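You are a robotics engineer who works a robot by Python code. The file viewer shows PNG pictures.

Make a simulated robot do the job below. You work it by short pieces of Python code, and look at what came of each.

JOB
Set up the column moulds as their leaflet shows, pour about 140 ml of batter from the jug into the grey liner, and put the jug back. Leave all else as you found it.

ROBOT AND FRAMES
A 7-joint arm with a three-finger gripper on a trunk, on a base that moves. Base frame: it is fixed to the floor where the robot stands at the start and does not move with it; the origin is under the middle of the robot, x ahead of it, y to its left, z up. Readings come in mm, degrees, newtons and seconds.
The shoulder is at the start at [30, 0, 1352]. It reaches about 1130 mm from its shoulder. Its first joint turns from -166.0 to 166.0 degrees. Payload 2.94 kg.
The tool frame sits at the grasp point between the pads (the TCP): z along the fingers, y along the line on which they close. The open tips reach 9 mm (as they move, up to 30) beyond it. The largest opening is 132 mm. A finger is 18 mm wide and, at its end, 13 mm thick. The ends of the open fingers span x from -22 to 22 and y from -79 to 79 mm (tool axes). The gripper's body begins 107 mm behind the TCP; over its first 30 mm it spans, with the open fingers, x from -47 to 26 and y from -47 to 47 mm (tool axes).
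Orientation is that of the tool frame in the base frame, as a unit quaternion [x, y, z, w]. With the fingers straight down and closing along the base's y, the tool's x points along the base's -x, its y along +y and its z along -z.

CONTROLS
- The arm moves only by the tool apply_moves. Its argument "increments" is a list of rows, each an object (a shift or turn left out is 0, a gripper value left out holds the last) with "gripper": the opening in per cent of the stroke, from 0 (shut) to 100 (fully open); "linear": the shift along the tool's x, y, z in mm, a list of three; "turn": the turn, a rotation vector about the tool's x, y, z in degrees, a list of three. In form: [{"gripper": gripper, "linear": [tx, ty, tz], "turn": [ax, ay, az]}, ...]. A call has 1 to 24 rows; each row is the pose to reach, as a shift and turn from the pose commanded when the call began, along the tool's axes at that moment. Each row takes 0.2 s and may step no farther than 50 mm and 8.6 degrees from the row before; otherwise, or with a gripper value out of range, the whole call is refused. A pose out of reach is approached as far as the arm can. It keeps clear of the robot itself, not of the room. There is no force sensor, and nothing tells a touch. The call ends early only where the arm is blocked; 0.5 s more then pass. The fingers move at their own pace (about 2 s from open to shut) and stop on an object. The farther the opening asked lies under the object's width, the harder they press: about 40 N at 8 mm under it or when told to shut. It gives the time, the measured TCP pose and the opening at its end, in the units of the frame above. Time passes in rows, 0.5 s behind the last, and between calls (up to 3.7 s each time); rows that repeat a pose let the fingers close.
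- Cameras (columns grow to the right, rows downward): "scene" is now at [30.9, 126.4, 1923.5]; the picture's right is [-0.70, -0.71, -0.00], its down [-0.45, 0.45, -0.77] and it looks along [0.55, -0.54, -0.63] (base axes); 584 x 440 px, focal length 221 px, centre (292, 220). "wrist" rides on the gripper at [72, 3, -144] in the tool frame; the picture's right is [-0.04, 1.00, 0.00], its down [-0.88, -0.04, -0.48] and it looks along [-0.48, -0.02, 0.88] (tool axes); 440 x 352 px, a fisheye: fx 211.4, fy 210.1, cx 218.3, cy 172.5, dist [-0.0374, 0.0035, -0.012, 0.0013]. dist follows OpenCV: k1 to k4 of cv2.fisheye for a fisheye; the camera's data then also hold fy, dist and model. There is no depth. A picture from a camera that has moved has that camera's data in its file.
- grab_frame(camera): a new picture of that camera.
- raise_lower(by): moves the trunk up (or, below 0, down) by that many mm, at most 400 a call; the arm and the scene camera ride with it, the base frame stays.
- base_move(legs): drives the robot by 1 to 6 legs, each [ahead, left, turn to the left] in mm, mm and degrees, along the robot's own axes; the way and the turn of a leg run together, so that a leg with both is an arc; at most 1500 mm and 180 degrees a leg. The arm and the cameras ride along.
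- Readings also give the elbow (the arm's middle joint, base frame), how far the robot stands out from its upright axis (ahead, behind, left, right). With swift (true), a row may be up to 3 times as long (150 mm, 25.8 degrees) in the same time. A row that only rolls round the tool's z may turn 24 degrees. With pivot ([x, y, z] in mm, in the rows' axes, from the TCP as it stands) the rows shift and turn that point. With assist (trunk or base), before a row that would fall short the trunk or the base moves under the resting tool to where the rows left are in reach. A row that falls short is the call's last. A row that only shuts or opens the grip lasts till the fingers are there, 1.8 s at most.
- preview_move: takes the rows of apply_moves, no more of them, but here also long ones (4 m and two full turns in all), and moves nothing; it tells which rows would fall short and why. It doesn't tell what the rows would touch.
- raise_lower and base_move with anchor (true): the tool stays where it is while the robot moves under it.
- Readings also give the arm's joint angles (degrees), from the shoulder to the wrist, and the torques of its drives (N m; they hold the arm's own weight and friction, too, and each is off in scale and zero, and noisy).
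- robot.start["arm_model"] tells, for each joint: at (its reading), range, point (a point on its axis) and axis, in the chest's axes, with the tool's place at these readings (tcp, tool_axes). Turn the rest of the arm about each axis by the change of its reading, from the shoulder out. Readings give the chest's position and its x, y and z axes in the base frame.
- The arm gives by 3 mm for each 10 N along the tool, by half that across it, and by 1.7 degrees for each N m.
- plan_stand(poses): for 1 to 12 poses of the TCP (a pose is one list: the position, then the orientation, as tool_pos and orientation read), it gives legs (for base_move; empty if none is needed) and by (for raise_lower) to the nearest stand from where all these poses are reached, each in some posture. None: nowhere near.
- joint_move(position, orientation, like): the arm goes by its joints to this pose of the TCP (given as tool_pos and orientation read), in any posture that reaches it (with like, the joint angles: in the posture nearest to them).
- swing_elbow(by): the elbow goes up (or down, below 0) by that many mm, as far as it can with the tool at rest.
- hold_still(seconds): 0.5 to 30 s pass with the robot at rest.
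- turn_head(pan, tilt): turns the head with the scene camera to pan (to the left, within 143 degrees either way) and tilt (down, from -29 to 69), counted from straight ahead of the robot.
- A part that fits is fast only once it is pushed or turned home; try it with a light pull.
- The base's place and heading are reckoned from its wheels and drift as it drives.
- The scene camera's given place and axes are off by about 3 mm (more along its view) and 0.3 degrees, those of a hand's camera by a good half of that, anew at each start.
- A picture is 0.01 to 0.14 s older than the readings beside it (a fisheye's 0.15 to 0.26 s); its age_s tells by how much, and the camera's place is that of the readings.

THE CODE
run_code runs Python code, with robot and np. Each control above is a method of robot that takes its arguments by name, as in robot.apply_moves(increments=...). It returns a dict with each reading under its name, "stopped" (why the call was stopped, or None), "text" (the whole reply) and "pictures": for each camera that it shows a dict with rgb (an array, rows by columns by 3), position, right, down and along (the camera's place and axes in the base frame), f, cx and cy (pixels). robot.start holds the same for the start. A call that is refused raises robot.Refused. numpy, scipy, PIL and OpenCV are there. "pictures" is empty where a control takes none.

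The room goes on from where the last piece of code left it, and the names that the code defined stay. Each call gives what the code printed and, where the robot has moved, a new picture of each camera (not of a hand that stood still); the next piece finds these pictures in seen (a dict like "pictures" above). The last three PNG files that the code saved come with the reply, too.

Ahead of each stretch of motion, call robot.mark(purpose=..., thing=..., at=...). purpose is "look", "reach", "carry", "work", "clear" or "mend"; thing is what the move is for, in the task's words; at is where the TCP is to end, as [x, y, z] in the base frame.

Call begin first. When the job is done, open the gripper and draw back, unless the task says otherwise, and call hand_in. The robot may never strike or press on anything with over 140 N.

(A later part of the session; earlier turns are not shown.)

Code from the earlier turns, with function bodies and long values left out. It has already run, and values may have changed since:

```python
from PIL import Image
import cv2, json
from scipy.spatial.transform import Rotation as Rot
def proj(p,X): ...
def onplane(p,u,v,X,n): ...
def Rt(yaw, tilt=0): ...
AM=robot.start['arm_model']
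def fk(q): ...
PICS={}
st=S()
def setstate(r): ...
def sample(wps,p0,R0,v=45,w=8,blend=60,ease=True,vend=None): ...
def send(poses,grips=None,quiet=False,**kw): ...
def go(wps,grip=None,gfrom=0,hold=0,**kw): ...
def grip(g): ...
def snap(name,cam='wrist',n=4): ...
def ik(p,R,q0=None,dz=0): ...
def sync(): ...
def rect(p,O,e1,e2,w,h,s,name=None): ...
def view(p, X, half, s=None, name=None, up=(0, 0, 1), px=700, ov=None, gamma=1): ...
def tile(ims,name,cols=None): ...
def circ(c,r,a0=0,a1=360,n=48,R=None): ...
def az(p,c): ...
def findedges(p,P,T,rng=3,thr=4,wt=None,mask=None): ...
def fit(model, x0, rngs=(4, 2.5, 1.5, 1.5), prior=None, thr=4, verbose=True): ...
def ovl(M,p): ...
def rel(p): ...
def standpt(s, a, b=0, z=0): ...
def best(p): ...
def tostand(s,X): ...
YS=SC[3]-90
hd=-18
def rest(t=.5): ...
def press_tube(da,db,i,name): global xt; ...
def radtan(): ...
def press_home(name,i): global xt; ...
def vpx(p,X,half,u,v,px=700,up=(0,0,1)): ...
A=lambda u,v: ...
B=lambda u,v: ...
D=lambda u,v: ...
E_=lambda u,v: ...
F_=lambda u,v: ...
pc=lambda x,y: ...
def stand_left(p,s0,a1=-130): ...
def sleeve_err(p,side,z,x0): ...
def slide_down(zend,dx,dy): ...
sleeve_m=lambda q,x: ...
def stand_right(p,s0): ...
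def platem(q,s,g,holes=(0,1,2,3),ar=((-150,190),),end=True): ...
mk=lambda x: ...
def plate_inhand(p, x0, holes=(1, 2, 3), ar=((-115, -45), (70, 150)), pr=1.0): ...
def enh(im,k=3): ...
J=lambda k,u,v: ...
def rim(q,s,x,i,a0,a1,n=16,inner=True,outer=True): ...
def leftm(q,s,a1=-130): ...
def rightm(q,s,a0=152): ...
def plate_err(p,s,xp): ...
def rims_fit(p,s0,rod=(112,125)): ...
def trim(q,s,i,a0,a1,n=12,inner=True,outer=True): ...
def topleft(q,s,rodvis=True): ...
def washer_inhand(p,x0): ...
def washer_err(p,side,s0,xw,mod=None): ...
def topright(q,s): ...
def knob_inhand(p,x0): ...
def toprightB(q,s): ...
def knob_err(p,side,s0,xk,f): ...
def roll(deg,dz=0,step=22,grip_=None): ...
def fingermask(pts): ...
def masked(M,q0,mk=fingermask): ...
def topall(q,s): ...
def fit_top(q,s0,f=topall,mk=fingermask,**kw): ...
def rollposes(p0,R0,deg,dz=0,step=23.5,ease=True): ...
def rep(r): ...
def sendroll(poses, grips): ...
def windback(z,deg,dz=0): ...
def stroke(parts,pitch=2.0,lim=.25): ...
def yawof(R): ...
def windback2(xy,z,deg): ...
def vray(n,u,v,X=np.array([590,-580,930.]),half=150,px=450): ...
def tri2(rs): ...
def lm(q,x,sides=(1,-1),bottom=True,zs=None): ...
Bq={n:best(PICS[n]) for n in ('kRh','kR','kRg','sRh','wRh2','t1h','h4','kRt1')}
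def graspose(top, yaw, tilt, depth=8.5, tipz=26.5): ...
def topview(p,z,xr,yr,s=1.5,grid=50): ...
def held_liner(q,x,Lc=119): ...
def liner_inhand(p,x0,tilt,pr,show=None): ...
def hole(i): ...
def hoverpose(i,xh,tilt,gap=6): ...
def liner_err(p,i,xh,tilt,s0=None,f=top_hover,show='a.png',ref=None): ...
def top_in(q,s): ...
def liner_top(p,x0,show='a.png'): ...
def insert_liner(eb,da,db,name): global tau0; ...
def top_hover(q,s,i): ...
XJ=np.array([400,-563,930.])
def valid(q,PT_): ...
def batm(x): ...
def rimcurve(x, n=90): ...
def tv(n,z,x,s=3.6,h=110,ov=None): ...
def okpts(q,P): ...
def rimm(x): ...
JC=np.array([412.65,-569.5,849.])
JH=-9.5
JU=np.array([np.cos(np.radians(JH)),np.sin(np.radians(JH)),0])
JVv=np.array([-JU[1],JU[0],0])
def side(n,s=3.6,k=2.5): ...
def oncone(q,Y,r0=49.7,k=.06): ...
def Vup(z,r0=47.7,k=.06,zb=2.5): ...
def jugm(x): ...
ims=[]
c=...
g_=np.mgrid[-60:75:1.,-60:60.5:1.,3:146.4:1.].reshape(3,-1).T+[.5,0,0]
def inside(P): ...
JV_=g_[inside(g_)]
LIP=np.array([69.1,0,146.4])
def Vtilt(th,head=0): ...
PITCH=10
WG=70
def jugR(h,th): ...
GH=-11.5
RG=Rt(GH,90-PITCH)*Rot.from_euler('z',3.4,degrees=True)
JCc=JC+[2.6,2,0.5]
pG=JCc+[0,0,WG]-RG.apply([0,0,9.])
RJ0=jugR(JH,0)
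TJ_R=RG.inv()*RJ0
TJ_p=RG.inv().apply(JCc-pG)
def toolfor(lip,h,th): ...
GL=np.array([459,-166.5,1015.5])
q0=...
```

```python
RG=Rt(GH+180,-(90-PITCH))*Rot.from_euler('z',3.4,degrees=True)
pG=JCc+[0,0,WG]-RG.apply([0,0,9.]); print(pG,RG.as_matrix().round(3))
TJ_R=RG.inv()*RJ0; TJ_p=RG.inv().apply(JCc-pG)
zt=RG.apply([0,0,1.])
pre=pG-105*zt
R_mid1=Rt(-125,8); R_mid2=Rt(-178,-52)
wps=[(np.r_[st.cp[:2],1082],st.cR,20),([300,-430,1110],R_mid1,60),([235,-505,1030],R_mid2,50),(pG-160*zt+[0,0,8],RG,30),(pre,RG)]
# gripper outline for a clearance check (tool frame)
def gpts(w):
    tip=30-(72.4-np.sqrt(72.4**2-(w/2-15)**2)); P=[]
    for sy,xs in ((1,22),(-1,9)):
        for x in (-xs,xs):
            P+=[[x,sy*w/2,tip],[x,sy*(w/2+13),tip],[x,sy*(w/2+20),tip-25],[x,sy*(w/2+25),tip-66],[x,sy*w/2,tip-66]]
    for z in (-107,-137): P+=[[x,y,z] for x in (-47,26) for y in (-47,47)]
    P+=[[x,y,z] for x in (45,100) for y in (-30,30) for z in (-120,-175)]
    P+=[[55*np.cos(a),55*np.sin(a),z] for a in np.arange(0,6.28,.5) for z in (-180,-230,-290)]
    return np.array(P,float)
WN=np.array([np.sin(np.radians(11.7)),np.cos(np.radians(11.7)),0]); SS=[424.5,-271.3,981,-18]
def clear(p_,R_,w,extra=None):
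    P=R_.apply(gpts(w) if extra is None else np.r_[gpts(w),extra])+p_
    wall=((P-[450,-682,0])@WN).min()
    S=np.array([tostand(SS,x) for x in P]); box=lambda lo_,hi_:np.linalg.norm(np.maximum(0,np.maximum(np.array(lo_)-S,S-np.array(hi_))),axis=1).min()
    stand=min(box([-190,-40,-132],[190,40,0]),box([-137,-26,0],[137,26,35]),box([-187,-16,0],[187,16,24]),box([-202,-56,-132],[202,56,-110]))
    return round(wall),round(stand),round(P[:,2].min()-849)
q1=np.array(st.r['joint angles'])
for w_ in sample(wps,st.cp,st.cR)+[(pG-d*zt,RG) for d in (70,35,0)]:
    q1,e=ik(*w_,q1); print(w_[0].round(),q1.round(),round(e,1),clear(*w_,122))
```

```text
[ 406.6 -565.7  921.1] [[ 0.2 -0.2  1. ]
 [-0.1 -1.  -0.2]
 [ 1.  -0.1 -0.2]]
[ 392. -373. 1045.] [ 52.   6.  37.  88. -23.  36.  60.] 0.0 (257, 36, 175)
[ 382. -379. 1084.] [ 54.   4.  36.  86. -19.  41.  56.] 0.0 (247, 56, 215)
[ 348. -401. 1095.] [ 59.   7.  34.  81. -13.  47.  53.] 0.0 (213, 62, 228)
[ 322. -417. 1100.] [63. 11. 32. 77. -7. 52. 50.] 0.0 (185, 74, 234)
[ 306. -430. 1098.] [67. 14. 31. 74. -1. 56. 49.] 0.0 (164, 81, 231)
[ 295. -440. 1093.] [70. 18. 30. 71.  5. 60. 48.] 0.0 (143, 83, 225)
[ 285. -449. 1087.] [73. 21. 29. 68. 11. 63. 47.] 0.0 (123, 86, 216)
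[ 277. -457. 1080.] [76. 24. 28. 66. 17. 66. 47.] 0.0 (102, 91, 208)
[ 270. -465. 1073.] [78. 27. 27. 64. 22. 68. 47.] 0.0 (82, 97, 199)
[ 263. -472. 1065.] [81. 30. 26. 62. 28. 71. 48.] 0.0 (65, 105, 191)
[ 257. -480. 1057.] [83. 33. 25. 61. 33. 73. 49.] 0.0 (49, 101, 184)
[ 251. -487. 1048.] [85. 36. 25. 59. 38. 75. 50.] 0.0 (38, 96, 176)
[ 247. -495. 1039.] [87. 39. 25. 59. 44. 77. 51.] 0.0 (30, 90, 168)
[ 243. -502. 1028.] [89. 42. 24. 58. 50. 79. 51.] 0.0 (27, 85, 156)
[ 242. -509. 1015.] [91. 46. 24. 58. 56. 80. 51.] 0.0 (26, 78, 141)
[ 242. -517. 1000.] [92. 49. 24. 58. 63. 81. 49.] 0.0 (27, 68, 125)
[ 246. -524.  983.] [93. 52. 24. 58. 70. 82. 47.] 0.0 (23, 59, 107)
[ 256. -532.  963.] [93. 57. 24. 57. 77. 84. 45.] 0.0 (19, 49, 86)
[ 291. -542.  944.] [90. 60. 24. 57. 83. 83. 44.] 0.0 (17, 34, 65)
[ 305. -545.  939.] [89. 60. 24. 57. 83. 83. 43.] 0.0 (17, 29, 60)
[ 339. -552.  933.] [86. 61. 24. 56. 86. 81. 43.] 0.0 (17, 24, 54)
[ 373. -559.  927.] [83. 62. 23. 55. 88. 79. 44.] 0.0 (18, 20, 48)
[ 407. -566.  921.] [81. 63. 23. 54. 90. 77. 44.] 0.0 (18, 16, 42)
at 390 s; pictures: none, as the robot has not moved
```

```python
robot.mark(purpose='clear',thing='green liner',at=[392,-373,1082])
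c=np.r_[st.cp[:2],1026.6]; send([(c,st.cR),(c,st.cR)],[None,50],quiet=True); rep(st.r)
p=snap('n1rel')
robot.mark(purpose='reach',thing='jug',at=pG.tolist())
wps=[(np.r_[st.cp[:2],1082],st.cR,20),([300,-425,1110],R_mid1,60),([235,-492,1030],R_mid2,50),(pG-160*zt+[0,5,8],RG,30),(pre,RG)]
go(wps,grip=92,gfrom=6,hold=1)
p=snap('j1'); q=rel(p)
Image.fromarray(cv2.resize(enh(p['rgb'],1.8),None,fx=2.8,fy=2.8,interpolation=cv2.INTER_LANCZOS4)).save('a.png')
```

```text
cmd [ 392.4 -373.4 1026.6] meas [ 389.5 -373.2 1026.2] F -0.3 J7 62.3 tau [-0.26, -0.38, -0.03] w 66.2 rot err [-0.  -0.1  0.1] None
time_s: 393.7
tool_pos: [250.5, -474.5, 1052.7]
orientation: [0.938, 0.147, 0.313, 0.004]
gripper_width: 121.5
joint angles: [84.9, 34.3, 22.3, 65.7, 36.8, 73.0, 48.3]
joint torques: [-0.03, -25.26, -38.57, -12.56, 0.72, 0.48, 0.03]
elbow: [143.0, -124.5, 1453.4]
joints allow a turn about the tool's z of: [120.0, -220.0]
trunk travel left (down, up): [-247.0, 293.0]
robot x, y, heading: [158.2, 216.6, -13.0]
stands out: [302.0, 270.0, 270.0, 764.0]
chest position: [161.2, 209.4, 1181.0]
chest axes: [[0.9742, -0.2258, -0.0012], [0.2258, 0.9742, 0.0024], [0.0007, -0.0026, 1.0]]
head pan, tilt: [0.1, 52.1]
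stopped in row 14: the arm was blocked; the commanded pose is now the measured one
t 393.7 pos [ 250.5 -474.5 1052.7] err [-54.7  70.6 113.4] rot err [-10.18, 43.99, 25.68] grip 121.5 stop stopped in row 14: the arm was blocked; the commanded pose is now the measured one 
  q [84.9, 34.3, 22.3, 65.7, 36.8, 73.0, 48.3] tau [-0.03, -25.26, -38.57, -12.56, 0.72, 0.48, 0.03] trunk 293.0
at 394 s; pictures: scene, wrist, a.png
```

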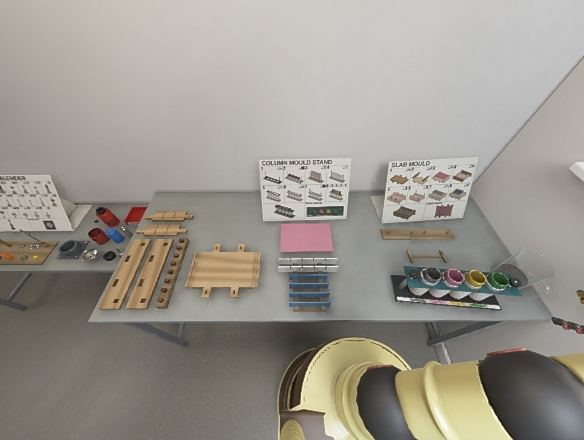

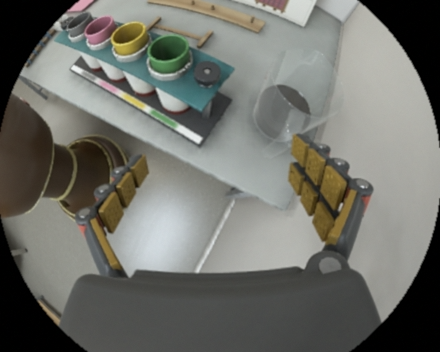

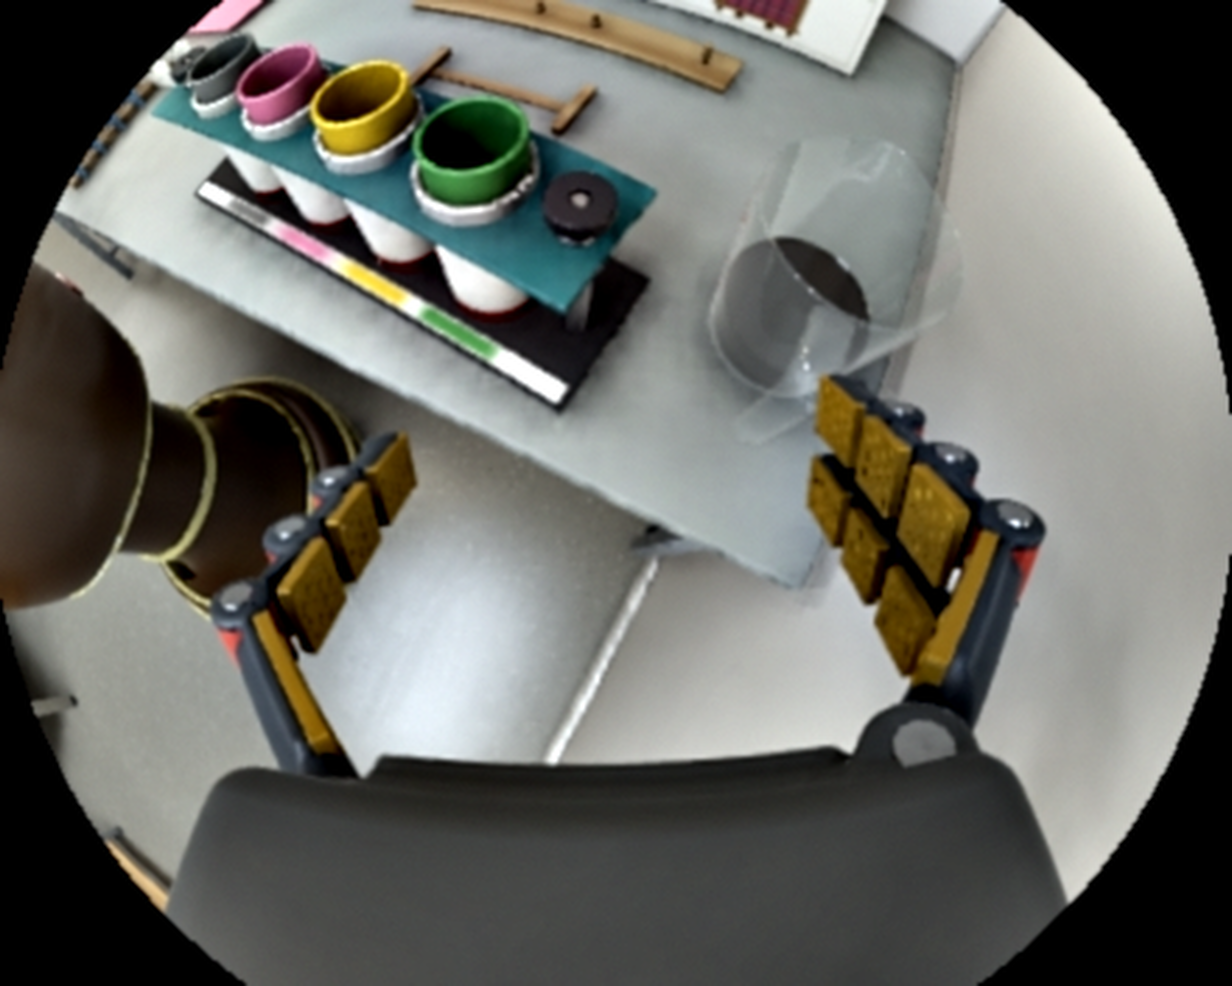

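```python
start_cp,start_cR=c.copy(),Rt(YS,20)
sync()
PS=sample(wps,start_cp,start_cR)
C=Rot.from_matrix(np.array(st.r['chest axes']).T); cpos=np.array(st.r['chest position'])
t_,Q_,pts=fk(np.array(st.r['joint angles'])); print('now',(C.apply(pts)+cpos).round(), ((C.apply(pts)+cpos-[450,-682,0])@WN).round())
for i,(p_,R_) in enumerate(PS): 
    w6=p_-R_.apply([0,0,268]); print(i+1,p_.round(),w6.round(),round((w6-[450,-682,0])@WN),round(np.degrees((R_.inv()*st.R).magnitude()),1))
robot.mark(purpose='mend',thing='look at what blocked the arm',at=st.p.tolist())
r=robot.turn_head(pan=-78,tilt=40); setstate(r)
ps=snap('S_wall','scene')
Image.fromarray(cv2.resize(ps['rgb'],None,fx=2.6,fy=2.6,interpolation=cv2.INTER_LANCZOS4)).save('a.png')
```

```text
now [[ 191.  205. 1004.]
 [ 191.  205. 1182.]
 [ 174.   80. 1367.]
 [ 145. -127. 1455.]
 [ 126. -260. 1419.]
 [  93. -495. 1269.]
 [ 135. -489. 1213.]] [816. 816. 690. 481. 348. 111. 125.]
1 [ 392. -373. 1050.] [ 421. -286. 1302.] 382 75.8
2 [ 378. -381. 1086.] [ 406. -303. 1341.] 362 72.8
3 [ 344. -401. 1097.] [ 371. -343. 1357.] 316 65.8
4 [ 320. -415. 1100.] [ 336. -377. 1364.] 276 58.3
5 [ 305. -426. 1097.] [ 303. -404. 1364.] 242 50.7
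6 [ 294. -435. 1093.] [ 270. -427. 1359.] 213 43.0
7 [ 284. -443. 1087.] [ 237. -447. 1350.] 187 35.3
8 [ 276. -450. 1080.] [ 205. -463. 1338.] 165 27.6
9 [ 269. -457. 1072.] [ 173. -476. 1321.] 146 19.9
10 [ 263. -463. 1064.] [ 142. -486. 1302.] 129 12.2
11 [ 257. -470. 1056.] [ 112. -493. 1281.] 116 4.5
12 [ 251. -477. 1047.] [  84. -498. 1256.] 106 3.2
13 [ 247. -484. 1038.] [  58. -500. 1227.] 99 10.9
14 [ 243. -491. 1027.] [  35. -499. 1195.] 95 18.5
15 [ 242. -499. 1014.] [  16. -496. 1159.] 94 26.2
16 [ 242. -508.  999.] [   3. -492. 1118.] 96 33.8
17 [ 246. -517.  982.] [  -4. -486. 1071.] 100 41.3
18 [ 256. -527.  962.] [  -1. -481. 1021.] 105 48.8
19 [ 291. -541.  944.] [  33. -488.  990.] 105 51.9
20 [ 305. -545.  939.] [  47. -492.  986.] 104 51.9
at 396 s; pictures: scene, wrist, a.png
```

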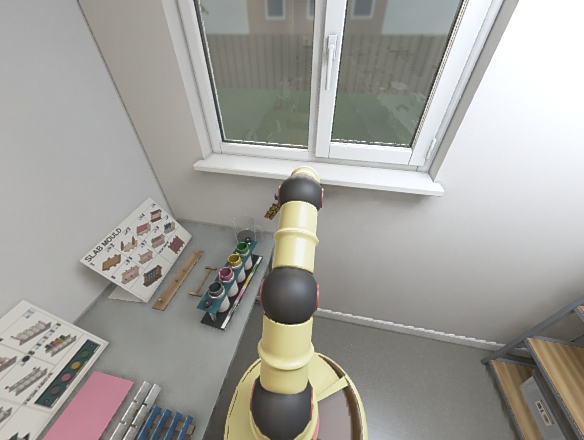

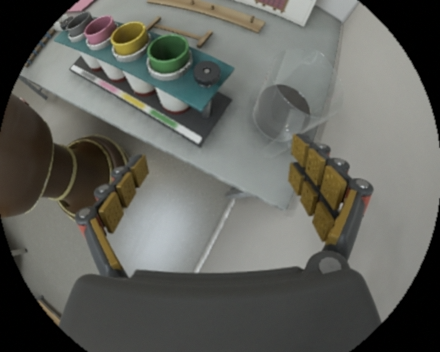

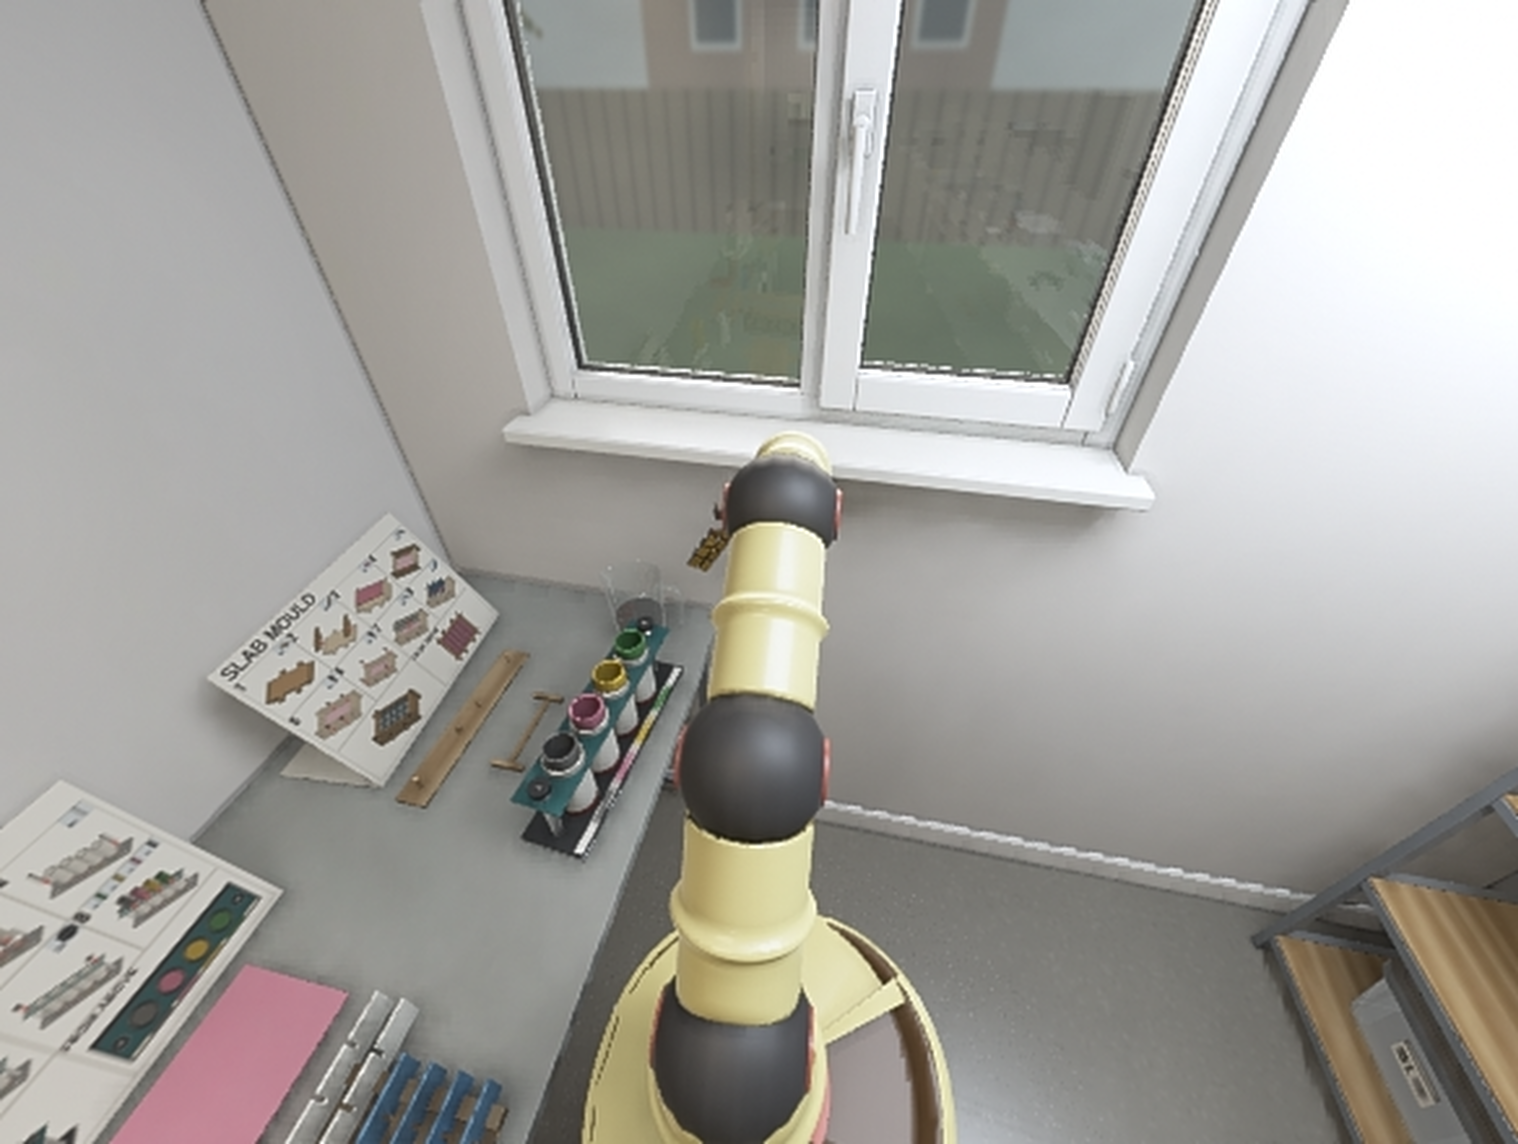

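```python
ps=PICS['S_wall']; print(ps['position'])
def big(p,box,f=8):
    u0,v0,u1,v1=box; return cv2.resize(p['rgb'][v0:v1,u0:u1],None,fx=f,fy=f,interpolation=cv2.INTER_LANCZOS4)
tile([enh(big(ps,(180,140,260,200),10),2),enh(big(ps,(390,150,470,210),10),2),enh(big(ps,(150,200,230,260),10),2),enh(big(ps,(310,290,390,350),10),2)],'a.png',2)
```

```text
[ 174.   319.3 1753.5]
at 396 s; pictures: a.png
```

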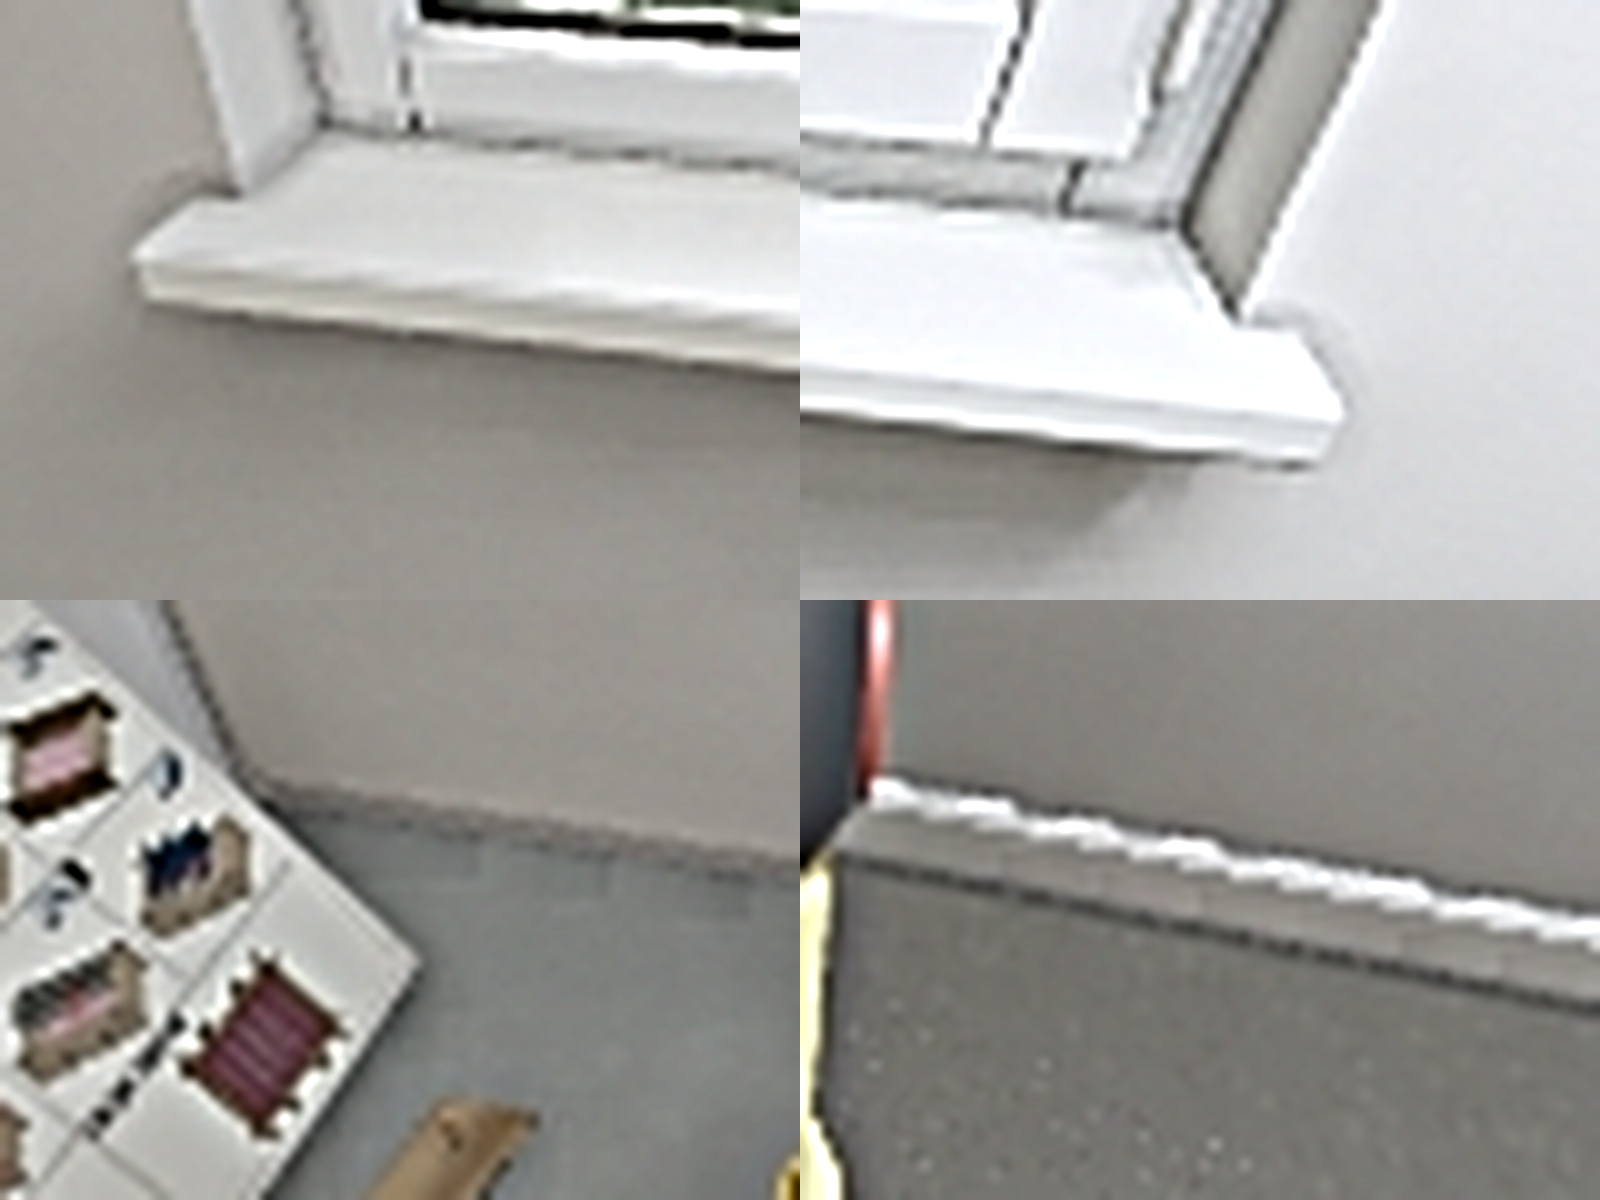

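```python
Z=np.array([0,0,1.]); W0_=np.array([450,-682,0.])
for nm,(u,v) in dict(skirt1=(310+3.5,290+26),skirt2=(390,290+41),skirt3=(1250/2.6,925/2.6)).items():
    X=onplane(ps,u,v,np.zeros(3),Z); print(nm,X.round(),round((X-W0_)@WN))
for nm,(u,v) in dict(tab1=(150+30,200+21),tab2=(230,200+28.5),band1=(180,218.5),band2=(230,225.5)).items():
    X=onplane(ps,u,v,np.array([0,0,849.]),Z); print(nm,X.round(),round((X-W0_)@WN))
for off in (0,-8):
  for nm,j,ft,fb in (('left',(180+19.3,140+19.5),(180+13.2,140+25.8),(180+14.5,140+30)),('right',(390+49.8,150+33.2),(390+54.4,150+41.5),(390+52,150+46.3))):
    J=onplane(ps,*j,W0_+off*WN,WN); F=onplane(ps,*ft,J,Z); B=onplane(ps,*fb,F,WN)
    print(off,nm,'junction',J.round(),'front top',F.round(),'out',round((F-W0_)@WN),'front bottom',B.round())
# size of the wrist housing, from an earlier side view
print(AM['point'],AM['tcp'])
```

```text
skirt1 [ -18. -554.    0.] 30
skirt2 [-597. -425.    0.] 39
skirt3 [-1183.  -243.     0.] 99
tab1 [ 863. -761.  849.] 6
tab2 [ 533. -685.  849.] 14
band1 [ 872. -786.  849.] -17
band2 [ 538. -713.  849.] -12
0 left junction [ 612. -716. 1281.] front top [ 620. -647. 1281.] out 68 front bottom [ 620. -647. 1260.]
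0 right junction [-470. -491. 1269.] front top [-454. -427. 1269.] out 67 front bottom [-454. -427. 1246.]
-8 left junction [ 616. -725. 1277.] front top [ 624. -656. 1277.] out 61 front bottom [ 624. -656. 1255.]
-8 right junction [-475. -499. 1265.] front top [-459. -433. 1265.] out 59 front bottom [-460. -433. 1242.]
[[30.0, 2.2, -176.9], [30.0, 2.5, 1.1], [30.3, 4.4, 224.7], [-3.4, -180.0, 353.4], [-18.8, -264.6, 244.9], [-36.7, -363.3, -17.3], [-36.7, -363.5, -87.3]] [-36.7, -364.0, -285.3]
at 396 s; pictures: none, as the robot has not moved
```

```python
def armclear(q_):
    C=Rot.from_matrix(np.array(st.r['chest axes']).T); cpos=np.array(st.r['chest position']); t_,Q_,pts=fk(q_); pts=C.apply(pts)+cpos; t_=C.apply(t_)+cpos; Rw=C*Q_
    A=np.r_[np.linspace(pts[3],pts[5],10),np.linspace(pts[5],t_-Rw.apply([0,0,150]),5)]; rad=np.r_[np.full(10,58.),np.full(5,55.)]
    G_=Rw.apply(gpts(122)[:36])+t_; A=np.r_[A,G_]; rad=np.r_[rad,np.zeros(len(G_))]
    d=(A-W0_)@WN; sill=np.hypot(np.maximum(0,d-68),np.maximum(0,np.maximum(1243-A[:,2],A[:,2]-1283)))-rad
    return round(sill.min()),round((d-rad).min())
def check(PS,w=122,extra=None,every=1):
    q1=np.array(st.r['joint angles'])
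    for i,w_ in enumerate(PS):
        q1,e=ik(*w_,q1)
        if i%every==0 or i==len(PS)-1: print(i+1,w_[0].round(),q1.round(),round(e,1),'sill,wall',armclear(q1),'wall,stand,table',clear(*w_,w,extra))
print(st.cp,armclear(np.array(st.r['joint angles'])))
wps=[(st.cp+50*WN+[-5,0,8],st.cR,20),([225,-420,1010],Rt(-180,-58),40),([225,-470,965],RG,35),(pG-160*zt+[0,4,4],RG,25),(pre,RG)]
check(sample(wps,st.cp,st.cR,v=38))
```

```text
[ 250.5 -474.5 1052.7] (-15, 53)
1 [ 253. -455. 1056.] [85. 30. 27. 65. 37. 73. 48.] 0.0 sill,wall (2, 70) wall,stand,table (70, 103, 183)
2 [ 251. -427. 1053.] [86. 27. 30. 70. 40. 72. 46.] 0.0 sill,wall (28, 96) wall,stand,table (96, 91, 181)
3 [ 243. -423. 1039.] [89. 29. 30. 71. 46. 73. 44.] 0.0 sill,wall (32, 98) wall,stand,table (98, 94, 169)
4 [ 235. -423. 1025.] [92. 32. 30. 72. 51. 75. 43.] 0.0 sill,wall (47, 100) wall,stand,table (101, 95, 153)
5 [ 229. -427. 1011.] [94. 35. 30. 72. 57. 77. 41.] 0.0 sill,wall (71, 102) wall,stand,table (103, 99, 137)
6 [ 226. -436.  997.] [95. 39. 30. 71. 63. 80. 40.] 0.0 sill,wall (102, 103) wall,stand,table (103, 100, 122)
7 [ 225. -449.  984.] [96. 44. 29. 70. 69. 82. 38.] 0.0 sill,wall (127, 92) wall,stand,table (92, 91, 108)
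8 [ 228. -471.  969.] [96. 49. 28. 67. 75. 85. 38.] 0.0 sill,wall (149, 73) wall,stand,table (73, 77, 92)
9 [ 240. -503.  958.] [95. 55. 26. 62. 79. 86. 40.] 0.0 sill,wall (150, 45) wall,stand,table (45, 58, 79)
10 [ 261. -530.  951.] [92. 58. 24. 58. 81. 85. 43.] 0.0 sill,wall (145, 23) wall,stand,table (23, 43, 71)
11 [ 294. -542.  942.] [90. 60. 24. 57. 83. 83. 43.] 0.0 sill,wall (149, 18) wall,stand,table (18, 32, 63)
12 [ 305. -545.  939.] [89. 60. 24. 57. 84. 82. 43.] 0.0 sill,wall (150, 17) wall,stand,table (17, 29, 60)
at 396 s; pictures: none, as the robot has not moved
```

```python
robot.mark(purpose='mend',thing='jug',at=pre.tolist())
r=go(wps,v=38,hold=1)
if r['stopped']: sync()
p=snap('j1'); q=rel(p)
Image.fromarray(cv2.resize(enh(p['rgb'],1.8),None,fx=2.8,fy=2.8,interpolation=cv2.INTER_LANCZOS4)).save('a.png')
```

```text
t 399.0 pos [ 306.  -546.8  939.5] err [ 0.8 -1.7  0.2] rot err [-0.12, 0.31, 0.08] grip 121.5 stop None 
  q [88.5, 57.7, 26.3, 56.8, 83.6, 82.1, 42.5] tau [-0.49, -28.65, -34.36, -8.06, 0.9, 1.2, -0.13] trunk 293.0
at 399 s; pictures: scene, wrist, a.png
```

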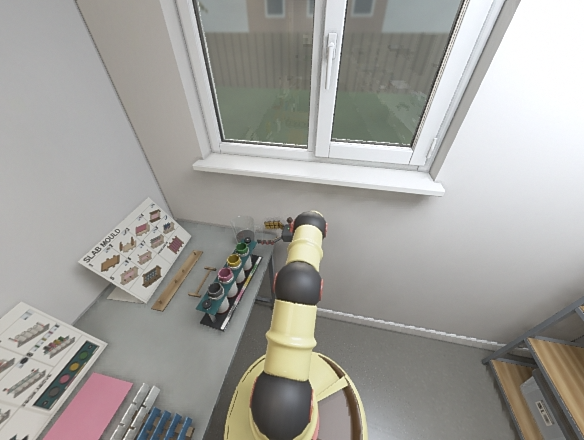

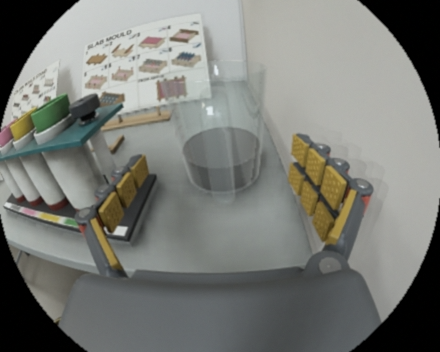

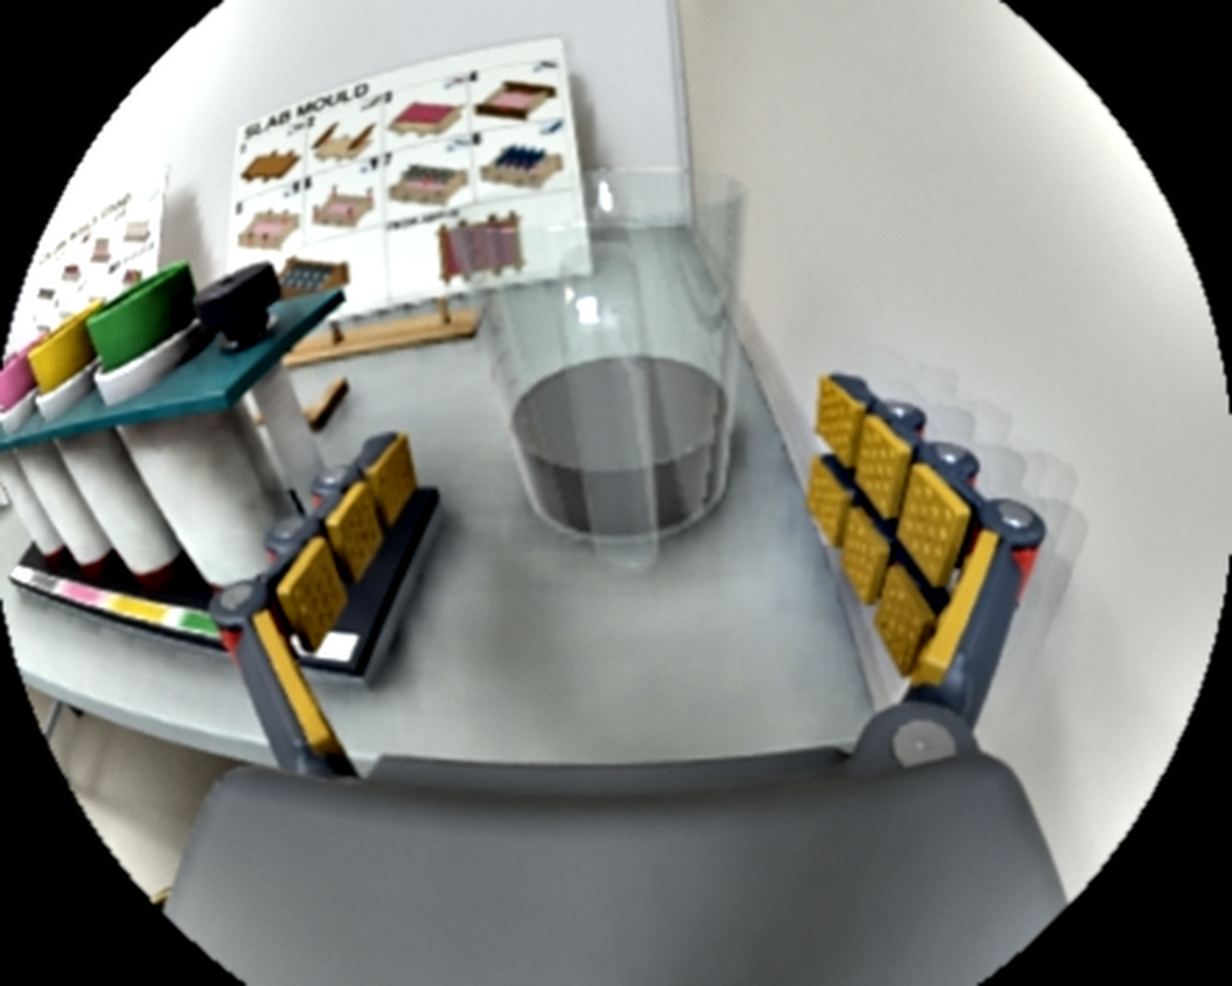

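```python
def jug_upright(q,x,dz=None):
    # x: base centre (3), level
    c=np.array(x[:3]); zl=x[3]; a=az(q,c[:2]); rl=47.7+.06*zl
    M=[(q,circ(c+[0,0,zl],rl,a+25,a+335,50)),(q,circ(c+[0,0,zl],rl,a-25,a+25,8))]
    M+=[(q,circ(c+[0,0,2.5],46.65,a-60,a+60,16))]
    return M
xj=fit(lambda x:jug_upright(q,x),np.r_[JCc,45],rngs=(4,2.5,1.5,1.2),thr=3,prior=lambda x:[(x[2]-849.3)/1.5,(x[3]-45)/.3])
ov=ovl(jug_upright(q,xj),q)+[rimcurve(np.r_[xj[:2],xj[2]+146.4,58.5,JH,71,16])[0][::3]]
ov+=[np.array([xj[:3]-JU*102+JVv*sg*9.5+[0,0,z] for z in range(35,125,10) for sg in (-1,1)])]
tile([view(q,xj[:3]+[0,0,75],115,ov=ov,px=900),view(q,standpt(SS,170,0,10),32,px=900,gamma=.7)],'a.png')
print(JCc,xj)
```

```text
fit [410.79, -567.14, 850.35, 44.7] sd [0.55, 0.16, 0.47, 0.28] n 70 / 74 med 0.18
[ 415.2 -567.5  849.5] [ 410.8 -567.1  850.3   44.7]
at 399 s; pictures: a.png
```

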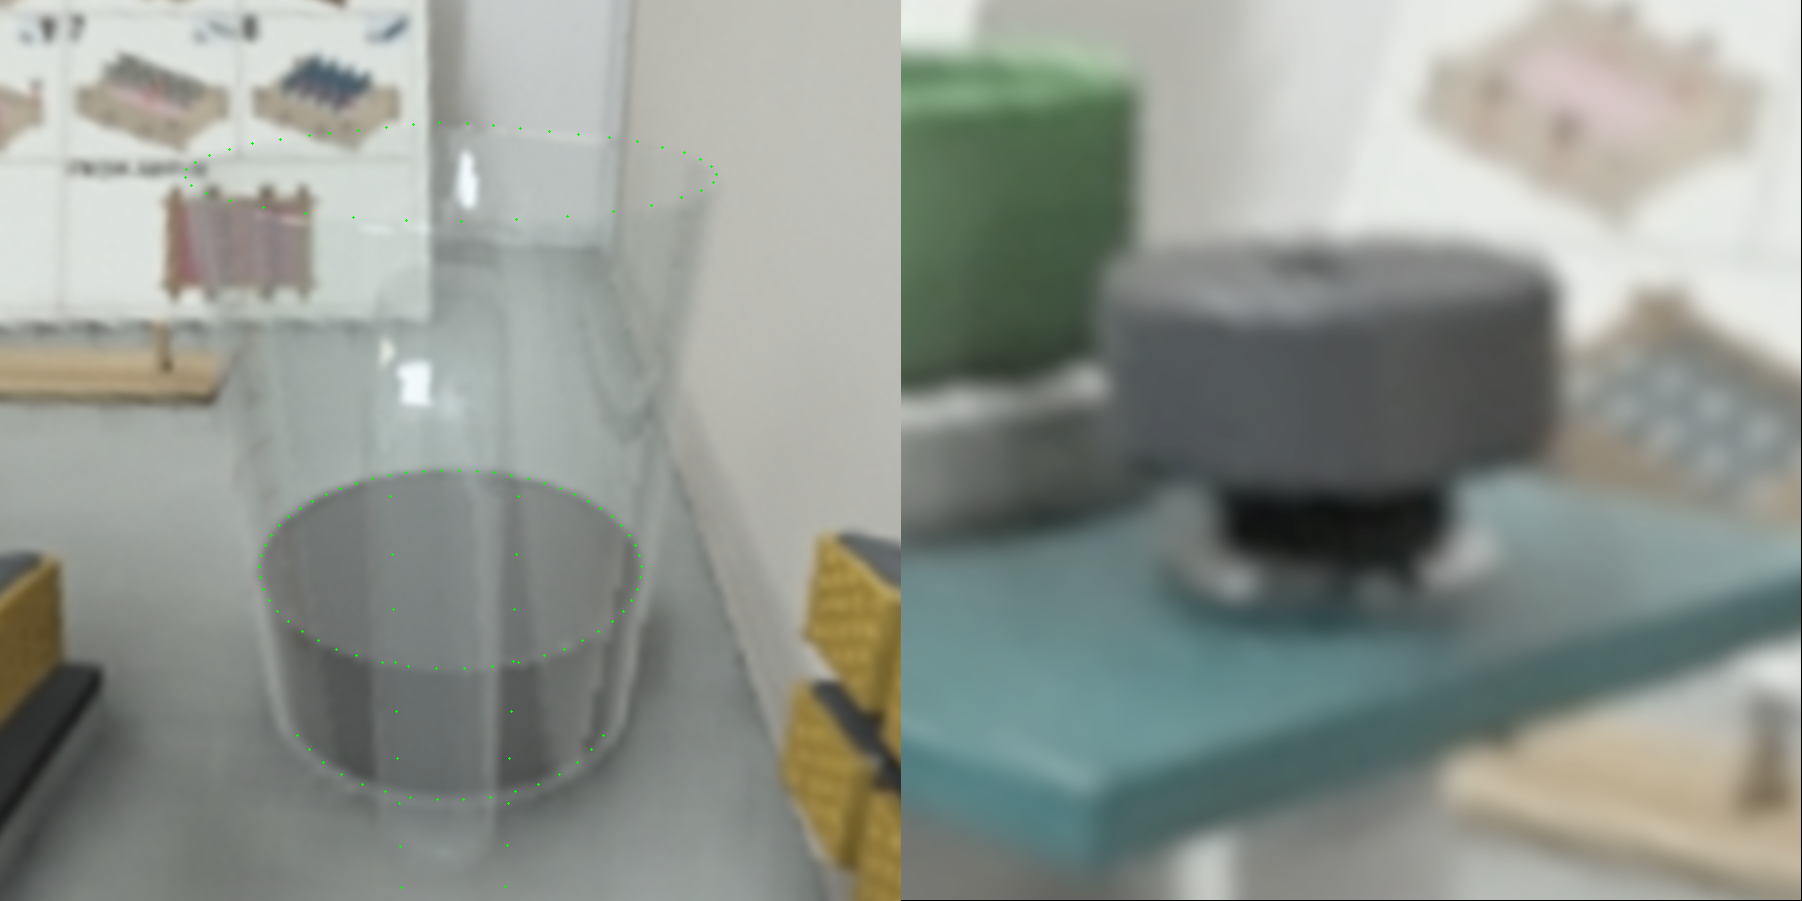

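```python
JCc=xj[:3].copy(); JH=-10.2
pG=JCc+[0,0,WG]-9*zt
robot.mark(purpose='reach',thing='jug',at=pG.tolist())
P=sample([(pG,RG)],st.cp,st.cR,v=26); P+=[P[-1]]
r=send(P,None,quiet=True); rep(r)
p=snap('j2'); q=rel(p)
xj2=fit(lambda x:jug_upright(q,x),xj,rngs=(4,2.5,1.5,1.2),thr=3,prior=lambda x:[(x[2]-xj[2])/1.,(x[3]-45)/.3])
print('jug centre in tool frame',RG.inv().apply(xj2[:3]+[0,0,WG]-pG))
Image.fromarray(cv2.resize(enh(p['rgb'],1.8),None,fx=2.8,fy=2.8,interpolation=cv2.INTER_LANCZOS4)).save('a.png')
e_=RG.inv().apply(xj2[:3]+[0,0,WG]-pG)
if not r['stopped'] and abs(e_[1])<2.5 and abs(e_[2]-9)<4:
    grip(72); snap('j2g')
```

```text
cmd [ 402.1 -565.4  921.9] meas [ 402.6 -565.5  921.9] F -8.9 J7 43.2 tau [0.91, 1.14, -0.08] w 121.5 rot err [-0.1 -0.3 -0.3] None
fit [406.02, -566.93, 851.4, 45.11] sd [0.3, 0.18, 0.43, 0.27] n 43 / 74 med 0.25
jug centre in tool frame [0.3 0.7 4.2]
at 401 s; pictures: scene, wrist, a.png
```

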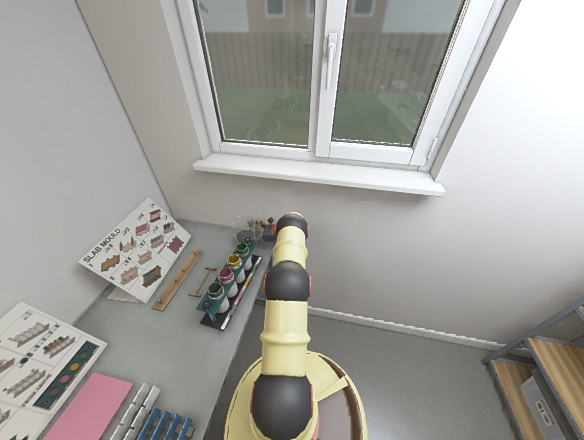

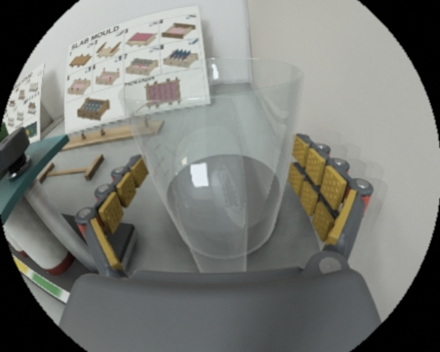

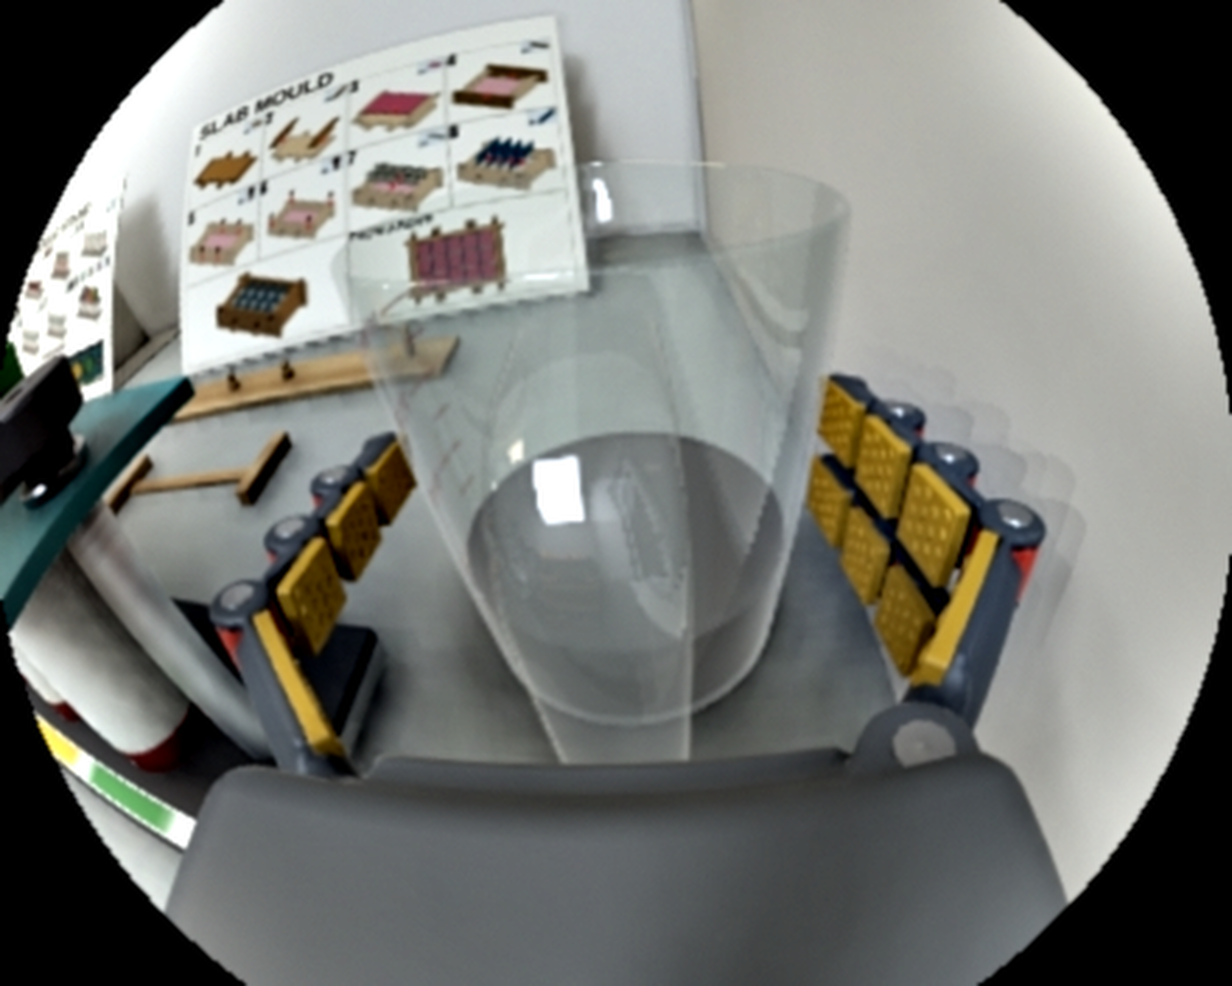

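```python
def jm(q,x):
    c=np.array(x[:3]); zl=x[3]; a=az(q,c[:2]); rl=47.7+.06*zl
    M=[(q,circ(c+[0,0,zl],rl,a+95,a+265,36)),(q,circ(c+[0,0,zl],rl,a+25,a+65,10)),(q,circ(c+[0,0,zl],rl,a-65,a-35,8))]
    P,T=rimcurve(np.r_[c[:2],c[2]+146.4,58.5,JH,71,16]); uv=proj(q,P); k=uv[:,0]>215; M.append((q,(P[k][::2],T[k][::2]),dict(thr=1.5)))
    return M
ims=[]
for x_ in (xj,xj2):
    ims.append(enh(view(q,xj[:3]+[0,0,75],115,px=900),1.8))
    ov=ovl(jug_upright(q,x_),q)+[rimcurve(np.r_[x_[:2],x_[2]+146.4,58.5,JH,71,16])[0][::3]]
    o=view(q,xj[:3]+[0,0,75],115,ov=ov,px=900); k=(o==[0,255,0]).all(2); ims[-1][k]=[0,255,0]
tile(ims,'a.png')
xj3=fit(lambda x:jm(q,x),xj,rngs=(3,2,1.5,1.2),thr=3,prior=lambda x:[(x[2]-xj[2])/1.5,(x[3]-45)/.3])
print(RG.inv().apply(xj3[:3]+[0,0,WG]-pG))
```

```text
fit [410.22, -568.12, 848.4, 45.36] sd [0.22, 0.12, 0.1, 0.14] n 66 / 82 med 0.09
[-1.9  1.2  9. ]
at 401 s; pictures: a.png
```

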